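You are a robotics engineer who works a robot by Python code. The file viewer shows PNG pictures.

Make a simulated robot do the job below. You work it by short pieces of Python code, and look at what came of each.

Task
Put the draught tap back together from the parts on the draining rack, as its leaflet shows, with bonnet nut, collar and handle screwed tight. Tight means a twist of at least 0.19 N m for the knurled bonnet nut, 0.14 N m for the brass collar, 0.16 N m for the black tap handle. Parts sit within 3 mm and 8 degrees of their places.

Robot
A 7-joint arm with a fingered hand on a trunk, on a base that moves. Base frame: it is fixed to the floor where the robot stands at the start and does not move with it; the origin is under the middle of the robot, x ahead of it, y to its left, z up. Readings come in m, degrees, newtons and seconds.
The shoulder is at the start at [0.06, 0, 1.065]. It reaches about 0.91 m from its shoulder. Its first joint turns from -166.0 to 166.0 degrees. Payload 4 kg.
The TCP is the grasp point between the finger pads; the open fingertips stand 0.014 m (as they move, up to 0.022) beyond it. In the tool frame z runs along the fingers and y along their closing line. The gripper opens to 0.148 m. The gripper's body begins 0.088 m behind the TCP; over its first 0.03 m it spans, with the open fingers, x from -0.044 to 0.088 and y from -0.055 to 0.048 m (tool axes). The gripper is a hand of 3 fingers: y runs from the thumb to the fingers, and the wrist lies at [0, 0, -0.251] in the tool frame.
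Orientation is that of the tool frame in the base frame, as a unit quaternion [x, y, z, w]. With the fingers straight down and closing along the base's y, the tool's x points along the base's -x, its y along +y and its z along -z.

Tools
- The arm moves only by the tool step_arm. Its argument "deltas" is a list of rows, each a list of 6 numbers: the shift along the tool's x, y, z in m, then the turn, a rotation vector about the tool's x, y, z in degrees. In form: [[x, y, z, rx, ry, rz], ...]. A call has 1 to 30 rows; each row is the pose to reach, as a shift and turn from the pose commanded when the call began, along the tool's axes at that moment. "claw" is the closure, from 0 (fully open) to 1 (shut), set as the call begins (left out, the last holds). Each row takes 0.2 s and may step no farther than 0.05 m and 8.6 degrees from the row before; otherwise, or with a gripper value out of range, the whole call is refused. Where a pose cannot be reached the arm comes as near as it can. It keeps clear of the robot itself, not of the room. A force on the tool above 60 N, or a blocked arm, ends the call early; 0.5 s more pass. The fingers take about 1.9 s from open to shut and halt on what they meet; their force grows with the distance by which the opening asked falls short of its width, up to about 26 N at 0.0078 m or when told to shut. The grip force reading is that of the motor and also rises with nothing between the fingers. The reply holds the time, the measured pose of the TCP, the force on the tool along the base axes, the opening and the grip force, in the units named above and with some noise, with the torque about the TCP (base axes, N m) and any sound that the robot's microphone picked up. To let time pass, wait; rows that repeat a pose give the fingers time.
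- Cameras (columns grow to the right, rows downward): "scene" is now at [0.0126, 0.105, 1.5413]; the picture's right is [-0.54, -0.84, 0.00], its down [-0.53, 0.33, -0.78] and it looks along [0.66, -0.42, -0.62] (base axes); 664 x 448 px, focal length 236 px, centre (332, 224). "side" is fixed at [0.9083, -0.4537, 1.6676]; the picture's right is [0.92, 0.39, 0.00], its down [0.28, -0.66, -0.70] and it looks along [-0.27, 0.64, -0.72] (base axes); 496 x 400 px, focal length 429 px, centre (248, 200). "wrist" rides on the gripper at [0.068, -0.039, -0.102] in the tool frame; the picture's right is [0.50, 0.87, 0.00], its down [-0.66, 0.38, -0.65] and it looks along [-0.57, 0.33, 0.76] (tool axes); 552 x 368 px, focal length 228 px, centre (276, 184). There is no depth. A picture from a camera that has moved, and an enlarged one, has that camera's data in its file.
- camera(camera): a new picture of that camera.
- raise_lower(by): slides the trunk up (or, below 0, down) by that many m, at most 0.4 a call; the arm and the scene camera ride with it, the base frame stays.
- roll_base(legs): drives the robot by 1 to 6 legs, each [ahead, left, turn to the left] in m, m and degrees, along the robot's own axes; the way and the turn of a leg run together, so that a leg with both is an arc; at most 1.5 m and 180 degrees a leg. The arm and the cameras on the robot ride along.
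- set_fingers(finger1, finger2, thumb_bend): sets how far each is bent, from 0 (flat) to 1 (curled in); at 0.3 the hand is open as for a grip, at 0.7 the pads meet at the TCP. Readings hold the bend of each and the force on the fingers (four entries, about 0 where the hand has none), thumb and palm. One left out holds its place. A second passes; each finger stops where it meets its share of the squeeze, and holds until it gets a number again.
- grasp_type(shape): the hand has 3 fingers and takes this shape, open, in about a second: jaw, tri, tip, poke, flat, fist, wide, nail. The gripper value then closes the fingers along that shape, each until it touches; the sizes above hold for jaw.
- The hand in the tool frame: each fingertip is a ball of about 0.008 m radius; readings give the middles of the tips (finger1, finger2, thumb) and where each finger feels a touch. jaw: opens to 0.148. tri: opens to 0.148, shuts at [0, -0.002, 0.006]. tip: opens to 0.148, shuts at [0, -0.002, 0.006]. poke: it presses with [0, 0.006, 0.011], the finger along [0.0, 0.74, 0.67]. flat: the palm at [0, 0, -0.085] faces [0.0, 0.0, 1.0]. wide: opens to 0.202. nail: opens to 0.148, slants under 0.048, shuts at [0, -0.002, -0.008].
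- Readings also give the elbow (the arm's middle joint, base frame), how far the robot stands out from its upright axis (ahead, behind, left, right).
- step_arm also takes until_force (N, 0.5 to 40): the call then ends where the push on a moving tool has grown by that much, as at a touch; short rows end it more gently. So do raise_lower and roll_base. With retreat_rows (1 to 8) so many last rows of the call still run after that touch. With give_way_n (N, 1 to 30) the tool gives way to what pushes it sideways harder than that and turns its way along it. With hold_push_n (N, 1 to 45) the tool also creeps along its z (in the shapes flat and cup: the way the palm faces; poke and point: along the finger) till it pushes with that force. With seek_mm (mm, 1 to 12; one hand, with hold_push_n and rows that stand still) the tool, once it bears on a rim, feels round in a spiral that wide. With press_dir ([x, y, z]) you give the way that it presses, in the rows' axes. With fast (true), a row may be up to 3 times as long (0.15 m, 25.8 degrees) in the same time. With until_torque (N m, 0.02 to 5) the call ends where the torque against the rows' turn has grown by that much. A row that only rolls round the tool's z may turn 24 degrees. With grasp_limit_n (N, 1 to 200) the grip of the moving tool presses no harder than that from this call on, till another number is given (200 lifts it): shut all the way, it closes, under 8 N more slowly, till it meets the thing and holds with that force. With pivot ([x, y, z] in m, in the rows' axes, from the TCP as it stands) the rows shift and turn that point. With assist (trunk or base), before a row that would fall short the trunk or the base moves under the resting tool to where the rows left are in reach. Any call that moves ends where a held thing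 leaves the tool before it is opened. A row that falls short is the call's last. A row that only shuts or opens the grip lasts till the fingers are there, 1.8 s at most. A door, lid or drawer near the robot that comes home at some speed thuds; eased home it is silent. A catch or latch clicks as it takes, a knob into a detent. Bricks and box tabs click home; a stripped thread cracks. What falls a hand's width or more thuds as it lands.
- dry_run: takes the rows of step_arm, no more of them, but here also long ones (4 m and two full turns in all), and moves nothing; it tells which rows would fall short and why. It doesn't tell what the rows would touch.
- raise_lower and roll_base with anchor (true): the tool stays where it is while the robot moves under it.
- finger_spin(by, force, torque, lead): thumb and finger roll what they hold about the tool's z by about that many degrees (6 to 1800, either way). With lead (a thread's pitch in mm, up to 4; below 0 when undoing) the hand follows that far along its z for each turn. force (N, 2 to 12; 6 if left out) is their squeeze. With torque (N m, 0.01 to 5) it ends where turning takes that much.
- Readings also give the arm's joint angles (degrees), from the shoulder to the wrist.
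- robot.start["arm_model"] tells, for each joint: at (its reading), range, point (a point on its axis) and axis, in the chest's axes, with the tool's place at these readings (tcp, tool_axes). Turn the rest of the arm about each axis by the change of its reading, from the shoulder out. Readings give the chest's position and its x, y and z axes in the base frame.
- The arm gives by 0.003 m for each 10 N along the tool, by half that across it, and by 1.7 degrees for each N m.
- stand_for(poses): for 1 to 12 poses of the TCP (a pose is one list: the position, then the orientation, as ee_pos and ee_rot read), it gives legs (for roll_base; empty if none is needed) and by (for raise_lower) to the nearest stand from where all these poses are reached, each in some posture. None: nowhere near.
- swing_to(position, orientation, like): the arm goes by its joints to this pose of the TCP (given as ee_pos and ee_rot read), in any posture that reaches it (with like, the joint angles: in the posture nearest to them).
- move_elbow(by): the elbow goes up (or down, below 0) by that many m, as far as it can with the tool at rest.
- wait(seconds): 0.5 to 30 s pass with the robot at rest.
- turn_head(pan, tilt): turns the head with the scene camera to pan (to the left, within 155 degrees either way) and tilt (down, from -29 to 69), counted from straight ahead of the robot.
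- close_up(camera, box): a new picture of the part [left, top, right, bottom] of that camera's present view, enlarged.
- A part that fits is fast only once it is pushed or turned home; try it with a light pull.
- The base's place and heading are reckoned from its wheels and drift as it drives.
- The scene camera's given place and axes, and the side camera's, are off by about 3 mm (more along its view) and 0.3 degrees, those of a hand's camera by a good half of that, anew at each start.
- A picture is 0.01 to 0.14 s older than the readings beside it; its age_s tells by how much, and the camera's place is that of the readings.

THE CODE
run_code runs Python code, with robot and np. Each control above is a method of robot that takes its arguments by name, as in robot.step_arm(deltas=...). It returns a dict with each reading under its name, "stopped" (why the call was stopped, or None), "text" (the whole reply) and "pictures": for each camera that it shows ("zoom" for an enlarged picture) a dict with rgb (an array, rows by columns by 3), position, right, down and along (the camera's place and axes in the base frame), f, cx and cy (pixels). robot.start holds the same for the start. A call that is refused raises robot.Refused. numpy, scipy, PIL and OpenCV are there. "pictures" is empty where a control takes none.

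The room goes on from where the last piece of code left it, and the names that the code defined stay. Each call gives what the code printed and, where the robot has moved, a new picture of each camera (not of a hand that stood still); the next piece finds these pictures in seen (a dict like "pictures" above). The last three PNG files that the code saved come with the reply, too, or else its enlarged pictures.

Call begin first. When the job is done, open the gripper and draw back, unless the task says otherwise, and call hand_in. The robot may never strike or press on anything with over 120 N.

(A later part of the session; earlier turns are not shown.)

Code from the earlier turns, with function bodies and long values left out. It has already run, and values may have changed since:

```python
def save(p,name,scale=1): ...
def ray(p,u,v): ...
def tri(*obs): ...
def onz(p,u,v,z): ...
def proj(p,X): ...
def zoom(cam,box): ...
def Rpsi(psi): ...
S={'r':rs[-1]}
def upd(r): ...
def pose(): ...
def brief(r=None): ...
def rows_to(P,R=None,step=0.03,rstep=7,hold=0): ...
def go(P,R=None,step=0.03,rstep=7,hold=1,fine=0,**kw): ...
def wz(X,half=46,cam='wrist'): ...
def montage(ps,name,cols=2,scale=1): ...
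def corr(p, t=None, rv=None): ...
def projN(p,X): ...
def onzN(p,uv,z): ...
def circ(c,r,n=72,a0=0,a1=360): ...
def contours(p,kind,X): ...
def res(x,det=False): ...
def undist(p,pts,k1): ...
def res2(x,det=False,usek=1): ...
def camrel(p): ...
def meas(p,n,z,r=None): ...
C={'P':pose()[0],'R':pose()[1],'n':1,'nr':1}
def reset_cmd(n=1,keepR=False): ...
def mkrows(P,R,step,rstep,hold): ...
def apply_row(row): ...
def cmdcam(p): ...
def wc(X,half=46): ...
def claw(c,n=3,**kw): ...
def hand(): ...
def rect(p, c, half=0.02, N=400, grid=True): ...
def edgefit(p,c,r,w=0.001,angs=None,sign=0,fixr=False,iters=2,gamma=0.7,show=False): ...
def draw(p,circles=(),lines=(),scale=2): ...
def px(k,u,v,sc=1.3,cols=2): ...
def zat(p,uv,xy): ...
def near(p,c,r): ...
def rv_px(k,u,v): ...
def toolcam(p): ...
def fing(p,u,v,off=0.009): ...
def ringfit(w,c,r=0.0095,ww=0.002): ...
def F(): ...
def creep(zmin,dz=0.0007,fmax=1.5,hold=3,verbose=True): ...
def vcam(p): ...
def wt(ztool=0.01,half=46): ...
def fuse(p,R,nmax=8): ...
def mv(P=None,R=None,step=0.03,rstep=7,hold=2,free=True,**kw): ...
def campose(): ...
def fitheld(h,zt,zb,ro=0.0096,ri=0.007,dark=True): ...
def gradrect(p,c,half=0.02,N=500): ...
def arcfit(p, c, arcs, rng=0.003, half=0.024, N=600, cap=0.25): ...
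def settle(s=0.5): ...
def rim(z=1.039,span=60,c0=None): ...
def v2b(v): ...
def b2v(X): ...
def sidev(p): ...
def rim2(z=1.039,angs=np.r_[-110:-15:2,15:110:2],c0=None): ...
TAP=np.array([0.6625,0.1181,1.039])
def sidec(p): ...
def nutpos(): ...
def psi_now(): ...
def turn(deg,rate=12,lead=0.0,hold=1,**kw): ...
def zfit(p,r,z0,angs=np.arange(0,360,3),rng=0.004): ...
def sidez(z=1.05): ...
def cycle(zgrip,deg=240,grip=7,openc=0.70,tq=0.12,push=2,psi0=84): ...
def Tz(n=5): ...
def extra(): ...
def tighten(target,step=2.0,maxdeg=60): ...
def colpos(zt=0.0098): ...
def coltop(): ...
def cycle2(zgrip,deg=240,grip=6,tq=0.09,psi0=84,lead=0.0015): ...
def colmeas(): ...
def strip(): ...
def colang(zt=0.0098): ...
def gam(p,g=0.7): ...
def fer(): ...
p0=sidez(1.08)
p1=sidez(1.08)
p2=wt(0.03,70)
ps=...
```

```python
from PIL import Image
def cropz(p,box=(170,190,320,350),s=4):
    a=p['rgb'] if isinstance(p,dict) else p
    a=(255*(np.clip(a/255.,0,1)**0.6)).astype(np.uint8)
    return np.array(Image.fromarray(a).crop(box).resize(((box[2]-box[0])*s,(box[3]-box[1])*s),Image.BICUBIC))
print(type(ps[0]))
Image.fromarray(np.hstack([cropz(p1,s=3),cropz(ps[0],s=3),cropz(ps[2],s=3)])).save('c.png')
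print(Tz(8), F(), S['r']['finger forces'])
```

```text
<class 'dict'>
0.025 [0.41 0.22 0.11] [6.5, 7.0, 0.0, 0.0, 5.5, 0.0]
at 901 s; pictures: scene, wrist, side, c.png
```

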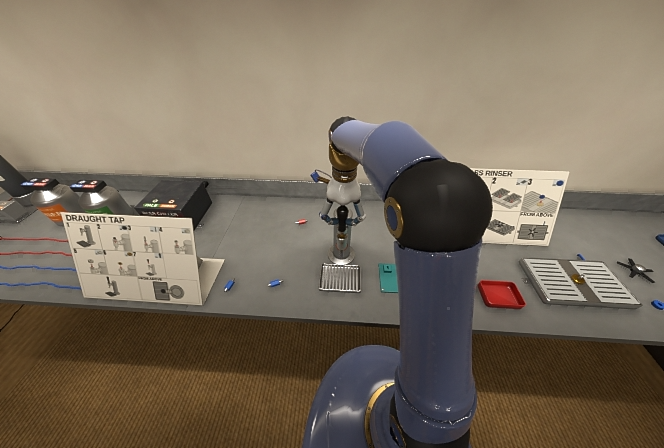

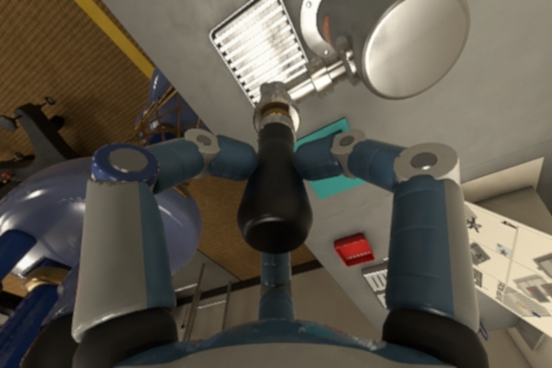

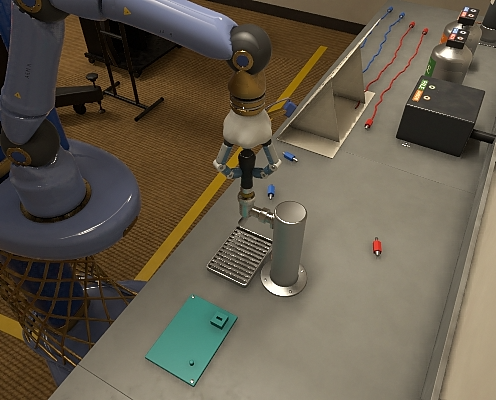

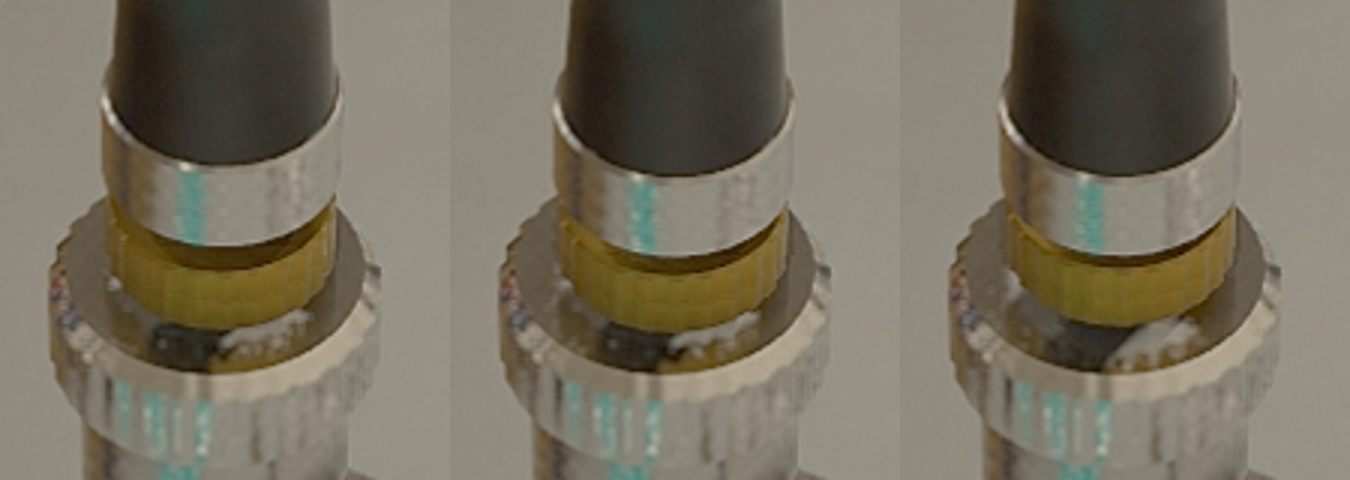

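```python
ps=[]
for k in range(2):
    z=C['P'][2]
    claw(0.67,n=4)
    r=cycle2(z,deg=240,grip=12,tq=0.08,lead=0.0015); print(extra(), C['P'], Tz())
    ps+= [sidez(1.08)]
    if r['stopped']: break
Image.fromarray(np.hstack([cropz(p,s=3) for p in ps])).save('c.png')
montage(ps,'m.png',2,1)
```

```text
grip F [-0.18  0.04  0.27] [9.8, 9.8, 0.0, 0.1, 8.1, 0.1] 0.0245 [0.6626, 0.1187, 1.1082] [[0.0137, 0.0074, -0.0086], [-0.0126, 0.0057, -0.0093], [0.0006, -0.0159, -0.0104]]
t 913.3 pos [0.6649, 0.1188, 1.1065] psi -156.2 zax [-0.003 -0.007 -1.   ] F [0.12, -0.54, 0.52] T [0.0, 0.04, 0.01] w 0.0245 ff 12.6 stop None
[] [0.6634 0.1183 1.108 ] 0.019999999999999997
grip F [ 0.25 -0.03  0.24] [8.8, 9.1, 0.0, 0.1, 8.3, 0.0] 0.0253 [0.6644, 0.1175, 1.1071] [[0.0115, 0.0056, -0.009], [-0.0129, 0.0063, -0.0096], [0.0004, -0.0146, -0.0102]]
t 927.3 pos [0.6641, 0.1176, 1.1066] psi -156.2 zax [ 0.  0. -1.] F [0.34, -0.25, 0.33] T [0.04, -0.01, 0.04] w 0.0255 ff 12.0 stop None
[] [0.6634 0.1183 1.107 ] 0.022000000000000002
at 929 s; pictures: scene, wrist, side, c.png, m.png
```

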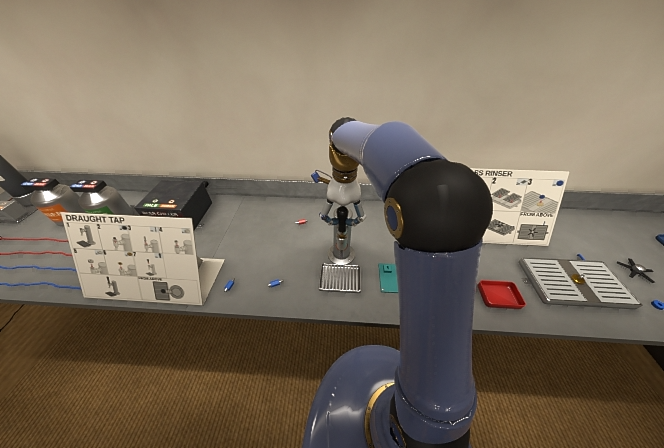

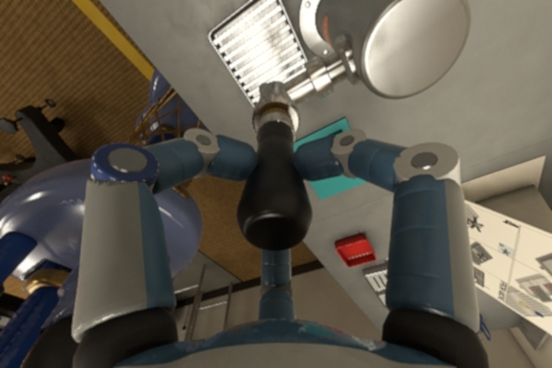

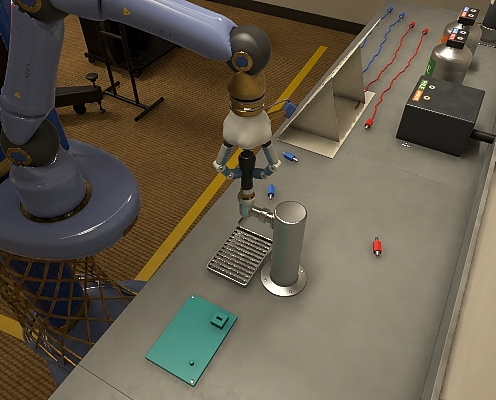

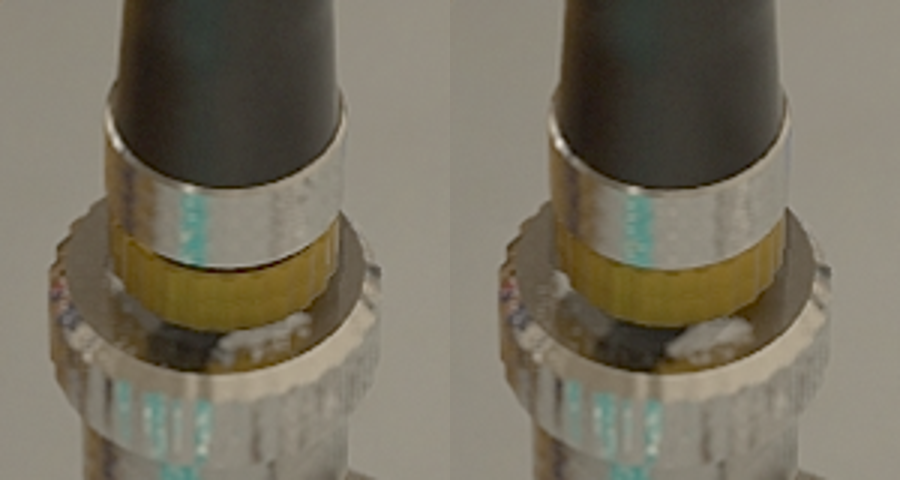

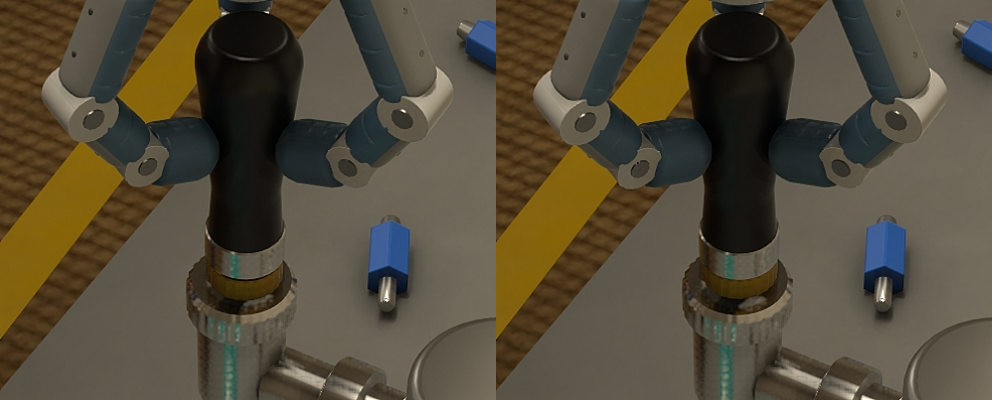

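```python
def cycle3(zgrip,deg=240,grip=18,tq=0.08,psi0=84,lead=0.0015,rate=7):
    claw(0.67,n=4)
    mv([C['P'][0],C['P'][1],zgrip],free=False)
    d=(psi0-psi_now()); d=d%360 if d<-5 else d
    if abs(d)>1: turn(-d,rate=20)
    claw(1.0,n=7,grasp_limit_n=grip); f0=F(); print('grip F',f0,S['r']['finger forces'],S['r']['gripper_width'],S['r']['ee_pos'])
    done=0
    while done<deg:
        dd=min(120,deg-done)
        r=turn(dd,rate=rate,lead=lead,until_torque=tq,hold=2); brief(); done+=dd
        ex=extra()
        if ex: print(ex)
        if r['stopped'] or ex: break
    return r
r=cycle3(C['P'][2]); print(Tz(), C['P'])
p=sidez(1.08)
Image.fromarray(cropz(p,s=3)).save('c.png'); montage([p,wt(0.03,70)],'m.png',2,1)
```

```text
grip F [-0.18 -0.03  0.07] [14.1, 14.2, 0.0, 0.1, 13.5, 0.0] 0.0253 [0.6637, 0.1172, 1.1058]
STOP: stopped in row 7: the torque grew by the amount asked; the commanded pose is now the measured one
t 938.6 pos [0.6649, 0.1171, 1.1056] psi 52.3 zax [-0.001 -0.007 -1.   ] F [-0.4, 0.5, 0.5] T [-0.03, 0.01, 0.05] w 0.0249 ff 18.4 stop stopped in row 7: the torque grew by the amount asked; the commanded pose is now the measured one
0.07400000000000001 [0.6649 0.1171 1.1056]
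at 940 s; pictures: scene, wrist, side, c.png, m.png
```

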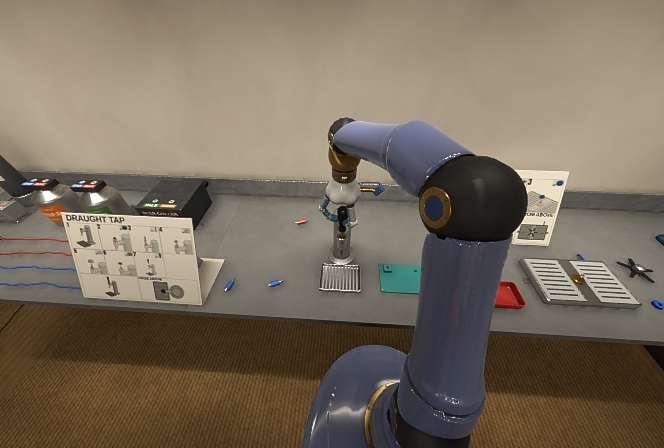

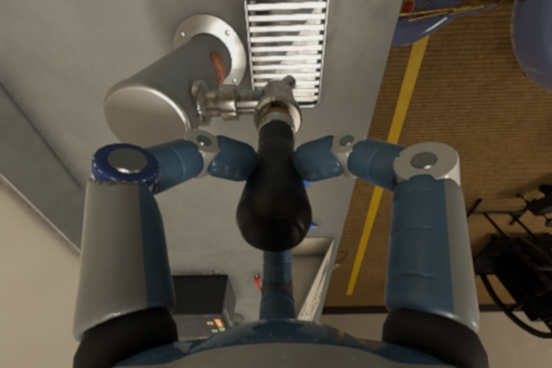

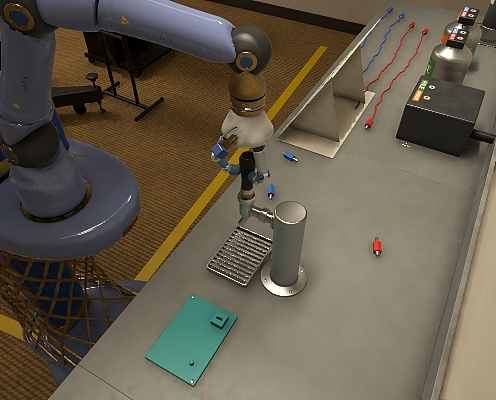

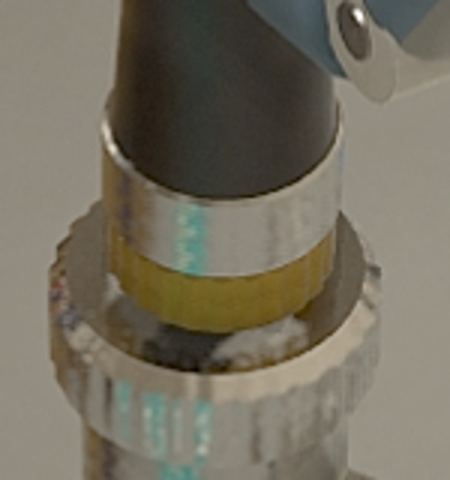

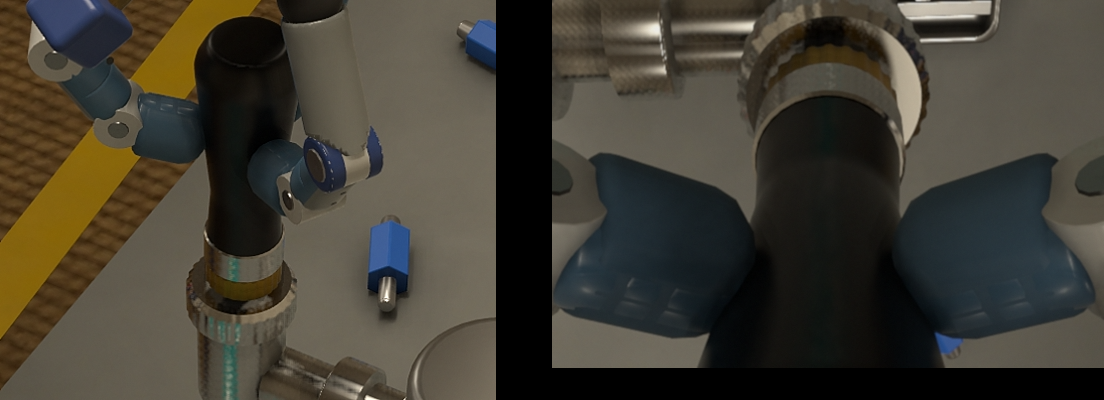

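```python
claw(1.0,n=4,grasp_limit_n=26); brief(); print(S['r']['finger forces'])
T=tighten(0.225,step=2.0,maxdeg=40)
print(Tz(10))
```

```text
t 940.8 pos [0.6648, 0.1171, 1.1052] psi 52.4 zax [-0.002 -0.005 -1.   ] F [-0.04, -0.15, 0.17] T [0.01, 0.02, 0.12] w 0.0244 ff 26.3 stop None
[20.4, 20.5, 0.0, 0.0, 21.6, 0.0]
start 0.094
deg 2.0 T 0.160 F [ 0.22 -0.21  0.06] [20.4, 21.1, 0.1, 0.1, 22.6, 0.1] psi 50.6 []
deg 4.0 T 0.158 F [-1.   -0.46 -0.29] [20.8, 20.9, 0.0, 0.0, 22.9, 0.0] psi 48.7 []
deg 6.0 T 0.162 F [-0.41 -0.47 -0.09] [21.3, 20.0, 0.1, 0.1, 22.3, 0.0] psi 46.4 []
deg 8.0 T 0.124 F [0.09 0.02 0.35] [23.2, 19.7, 0.0, 0.0, 20.6, 0.0] psi 44.7 []
deg 10.0 T 0.148 F [-0.97  0.59 -0.3 ] [25.0, 19.9, 0.1, 0.0, 19.2, 0.0] psi 42.6 []
deg 12.0 T 0.182 F [-1.3   0.76  0.01] [26.1, 19.7, 0.0, 0.1, 19.5, 0.1] psi 40.4 []
deg 14.0 T 0.206 F [-0.3   0.85  0.11] [26.3, 20.8, 0.0, 0.0, 19.3, 0.0] psi 38.8 []
deg 16.0 T 0.194 F [-0.15 -0.25  0.17] [24.4, 22.6, 0.1, 0.0, 17.9, 0.0] psi 36.6 []
deg 18.0 T 0.218 F [-0.59 -0.74 -0.37] [24.8, 22.7, 0.0, 0.0, 16.9, 0.0] psi 34.9 []
deg 20.0 T 0.234 F [-0.33  1.37  0.15] [24.4, 23.5, 0.0, 0.0, 15.9, 0.1] psi 32.7 []
0.22800000000000004
at 967 s; pictures: scene, wrist, side
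```

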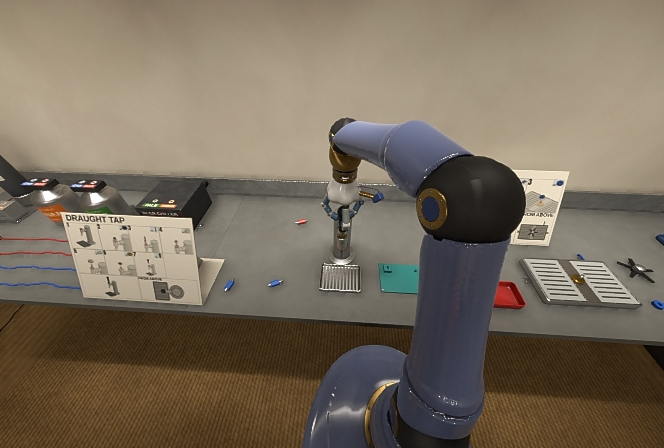

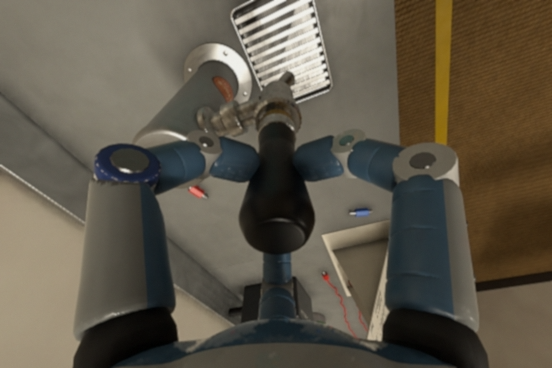

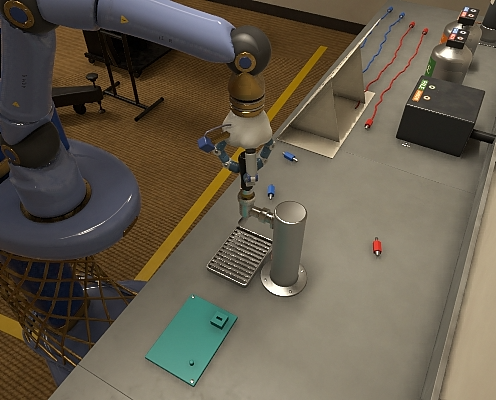

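```python
for k in range(3):
    turn(-1.5,rate=1.5,hold=2); T=Tz(); print(T,F())
    if T<0.09: break
claw(0.62,n=5); brief(); print(S['r']['finger forces'], Tz(8), extra())
p=sidez(1.08)
montage([p,wt(0.0,110)],'m.png',2,1)
```

```text
0.15999999999999998 [-0.23 -0.46 -0.74]
0.088 [-0.37 -0.3  -0.26]
t 974.4 pos [0.6642, 0.1181, 1.1064] psi 35.3 zax [-0.003 -0.003 -1.   ] F [0.05, -0.01, -0.89] T [-0.01, -0.02, -0.01] w 0.0559 ff 0.0 stop None
[0.1, 0.0, 0.1, 0.0, 0.1, 0.0] 0.0012499999999999998 []
at 977 s; pictures: scene, wrist, side, m.png
```

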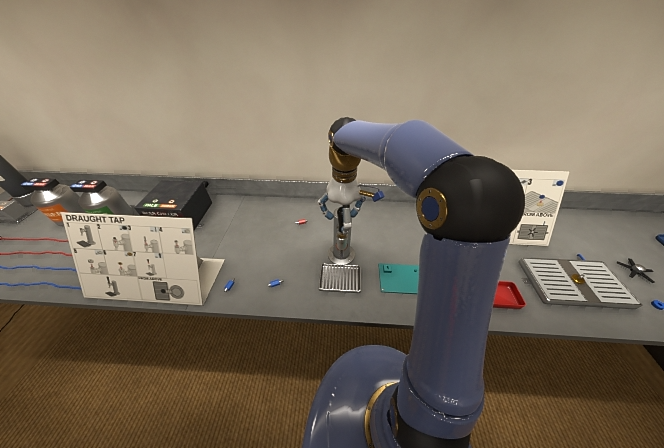

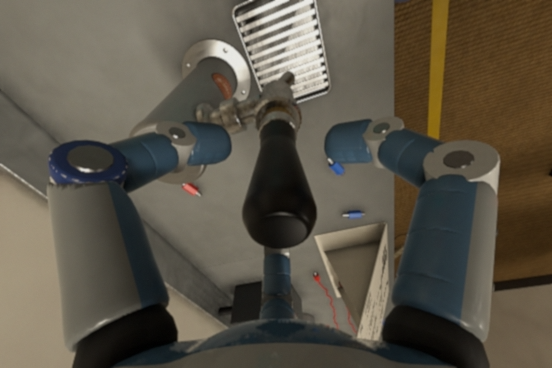

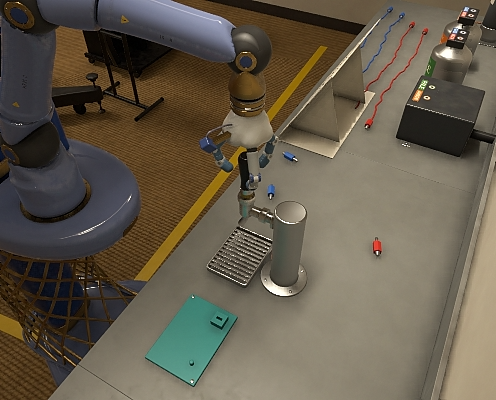

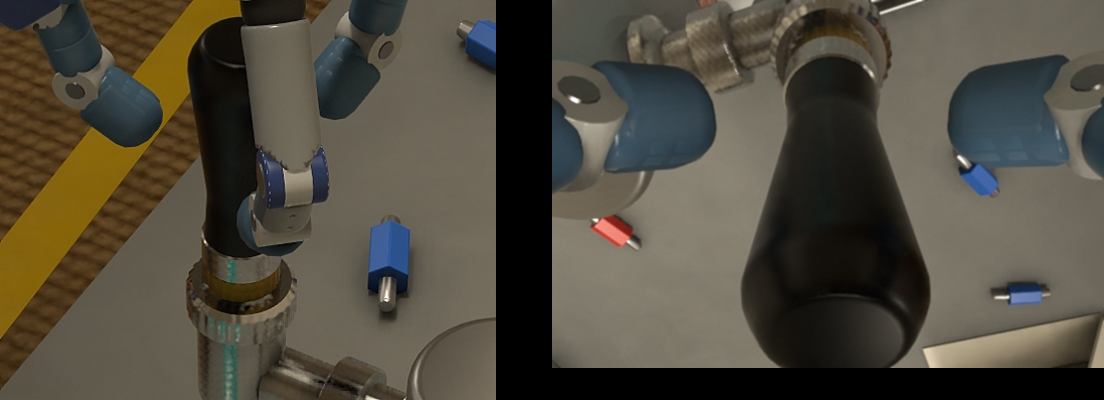

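```python
claw(0.45,n=4)
mv([0.6635,0.1182,1.20],step=0.02)
mv(R=Rpsi(-36))
brief()
p=sidez(1.08)
s=wz(np.r_[TAP[:2],1.08],22,'scene')
montage([p,s,wt(0.09,90)],'m.png',3,1)
print(TAP)
```

```text
t 982.5 pos [0.6609, 0.1195, 1.1982] psi -36.0 zax [-0.001 -0.004 -1.   ] F [-0.25, -0.29, -0.25] T [0.0, -0.04, 0.02] w 0.0812 ff 0.0 stop None
[0.6625 0.1181 1.039 ]
at 983 s; pictures: scene, wrist, side, m.png
```

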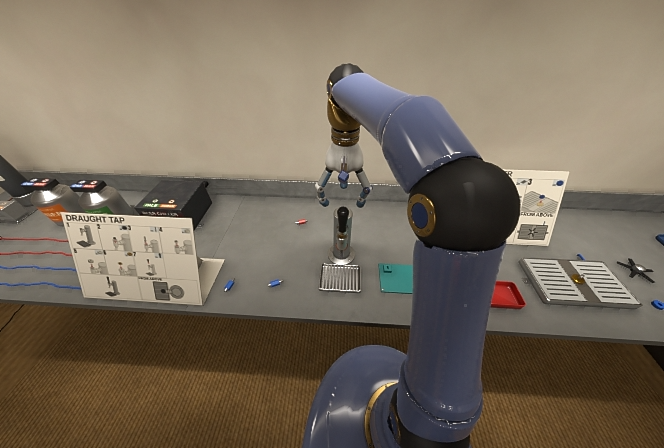

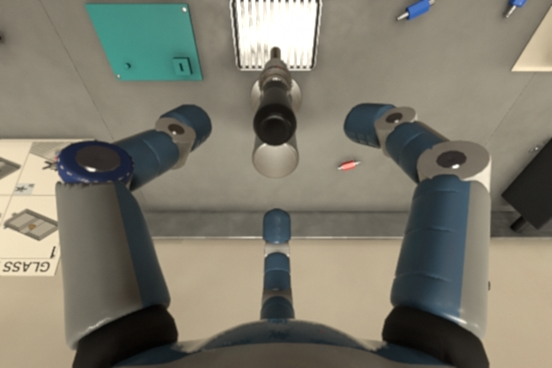

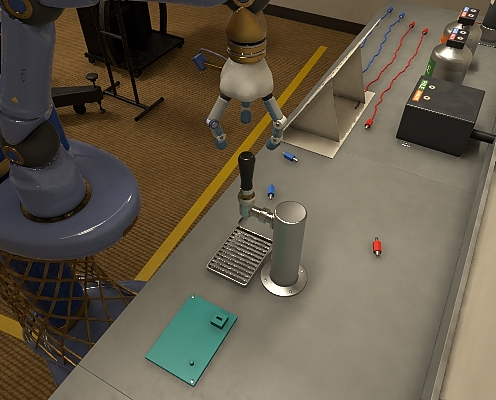

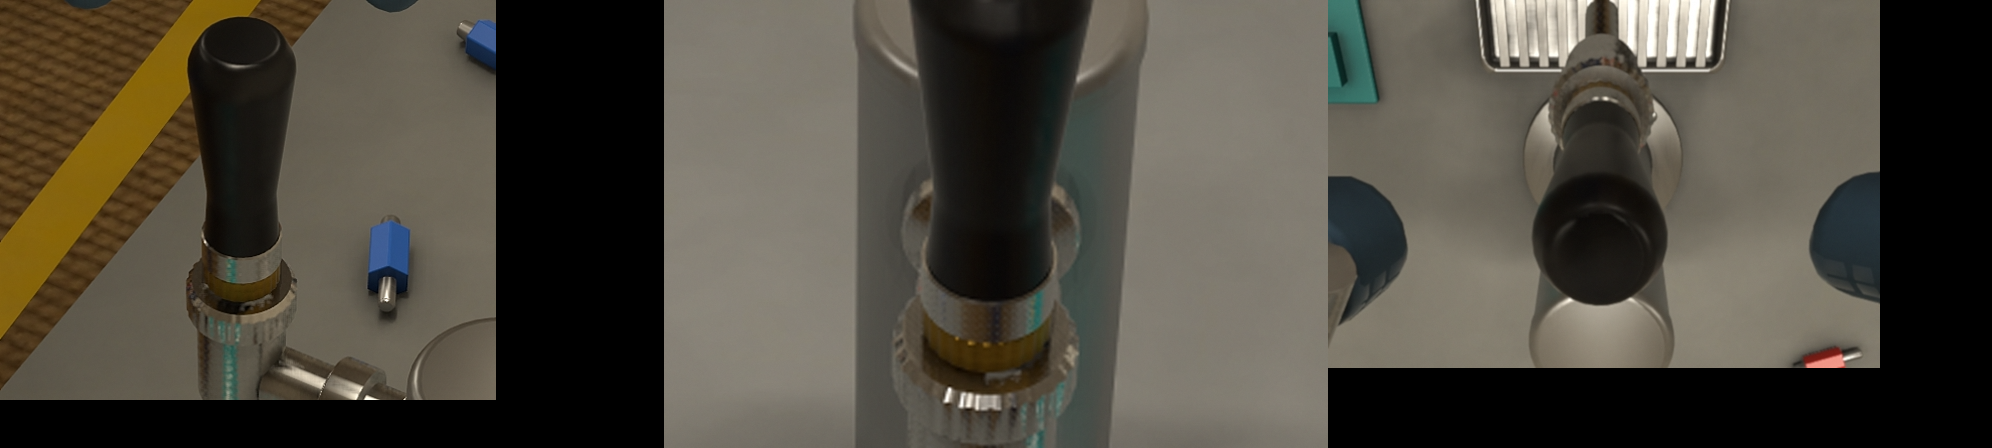

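```python
mv([0.6635,0.1182,1.25],step=0.025)
claw(0.0,n=6)
mv([0.55,0.02,1.27],step=0.03)
r=upd(robot.wait(seconds=3)); brief(); print(extra())
a=robot.close_up(camera='scene',box=[55,200,225,315])['pictures']['zoom']
b=robot.close_up(camera='side',box=[130,140,340,390])['pictures']['zoom']
c=sidez(1.08)
save(a,'leaf.png',1); save(b,'area.png',2); save(c,'tap.png',2)
```

```text
t 990.9 pos [0.5483, 0.0207, 1.2703] psi -36.0 zax [-0.003 -0.003 -1.   ] F [-0.03, 0.1, -0.15] T [-0.03, 0.01, 0.0] w 0.1473 ff 0.1 stop None
[]
at 991 s; pictures: scene, wrist, side, leaf.png, area.png, tap.png
```

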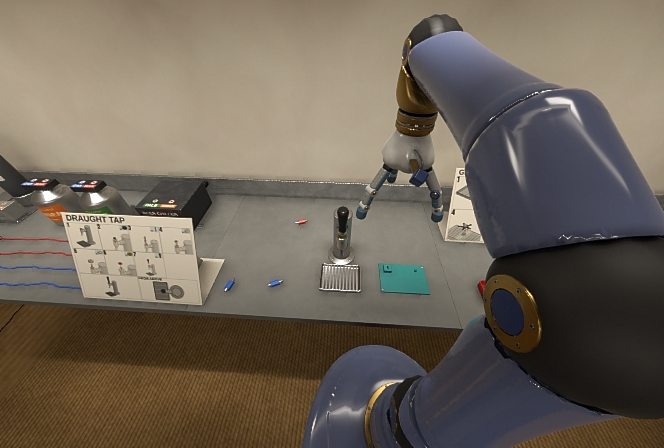

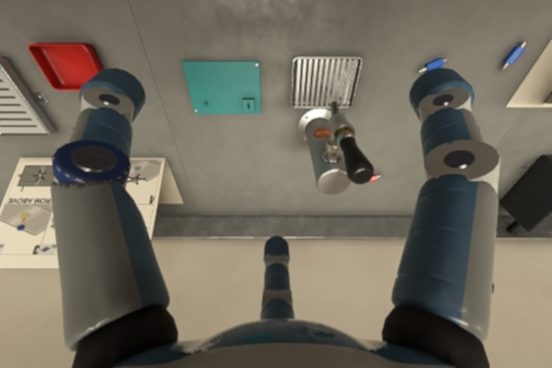

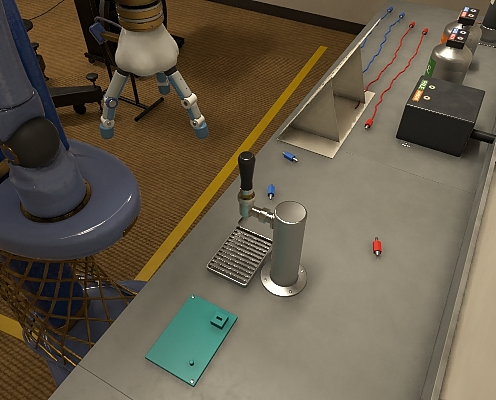

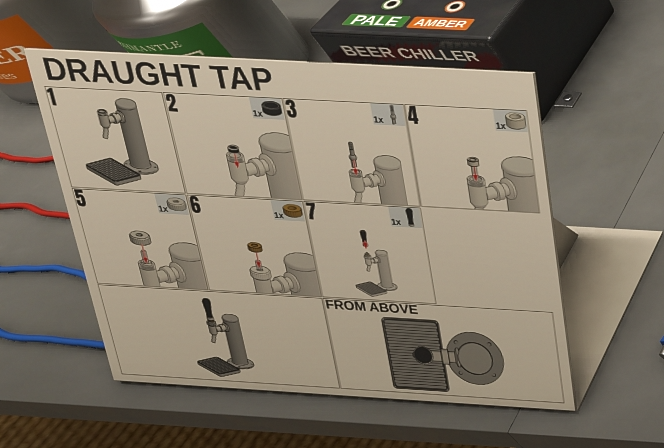

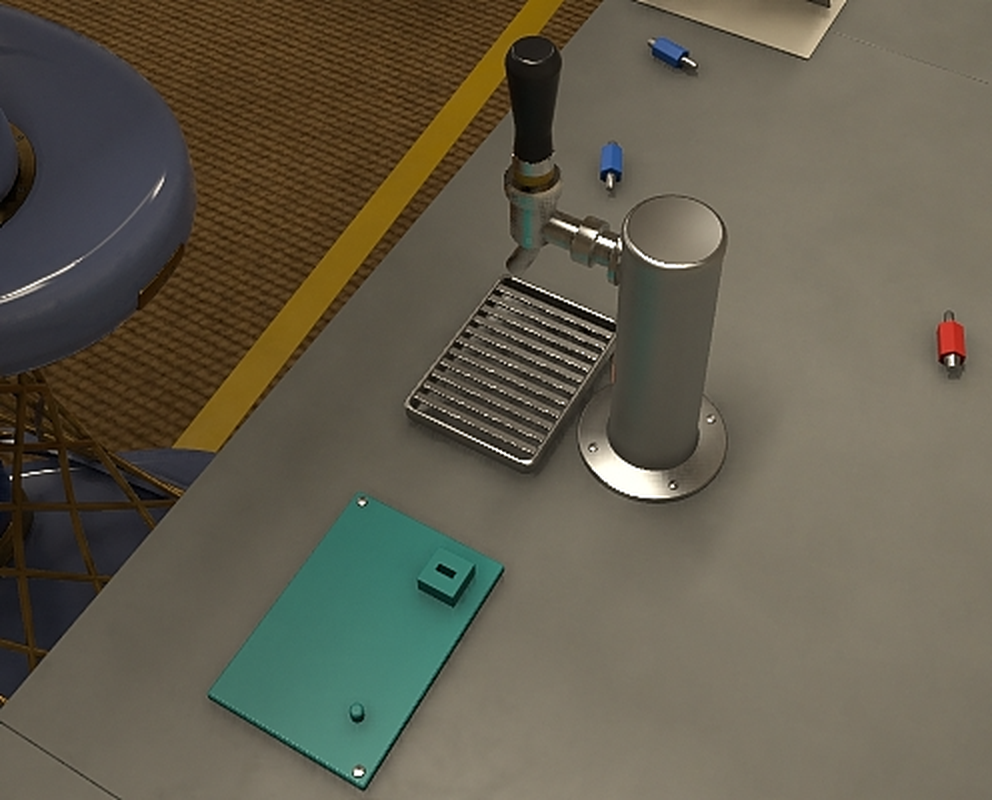

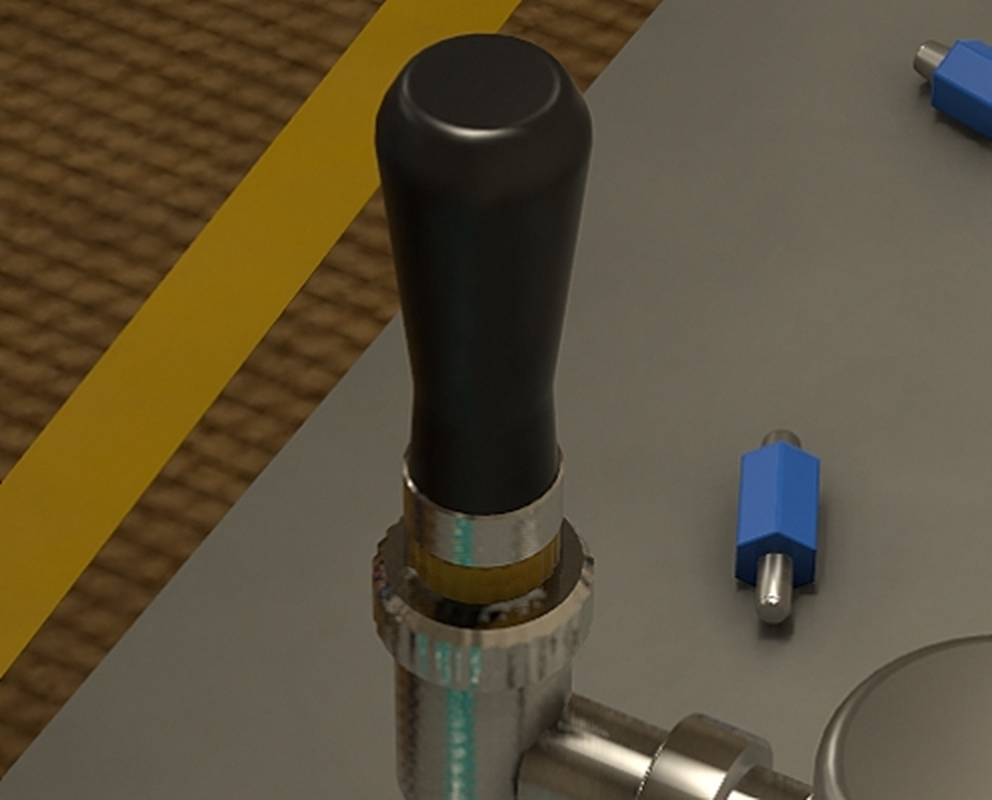

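Request:
hand_in()

```text
Handed in.
```

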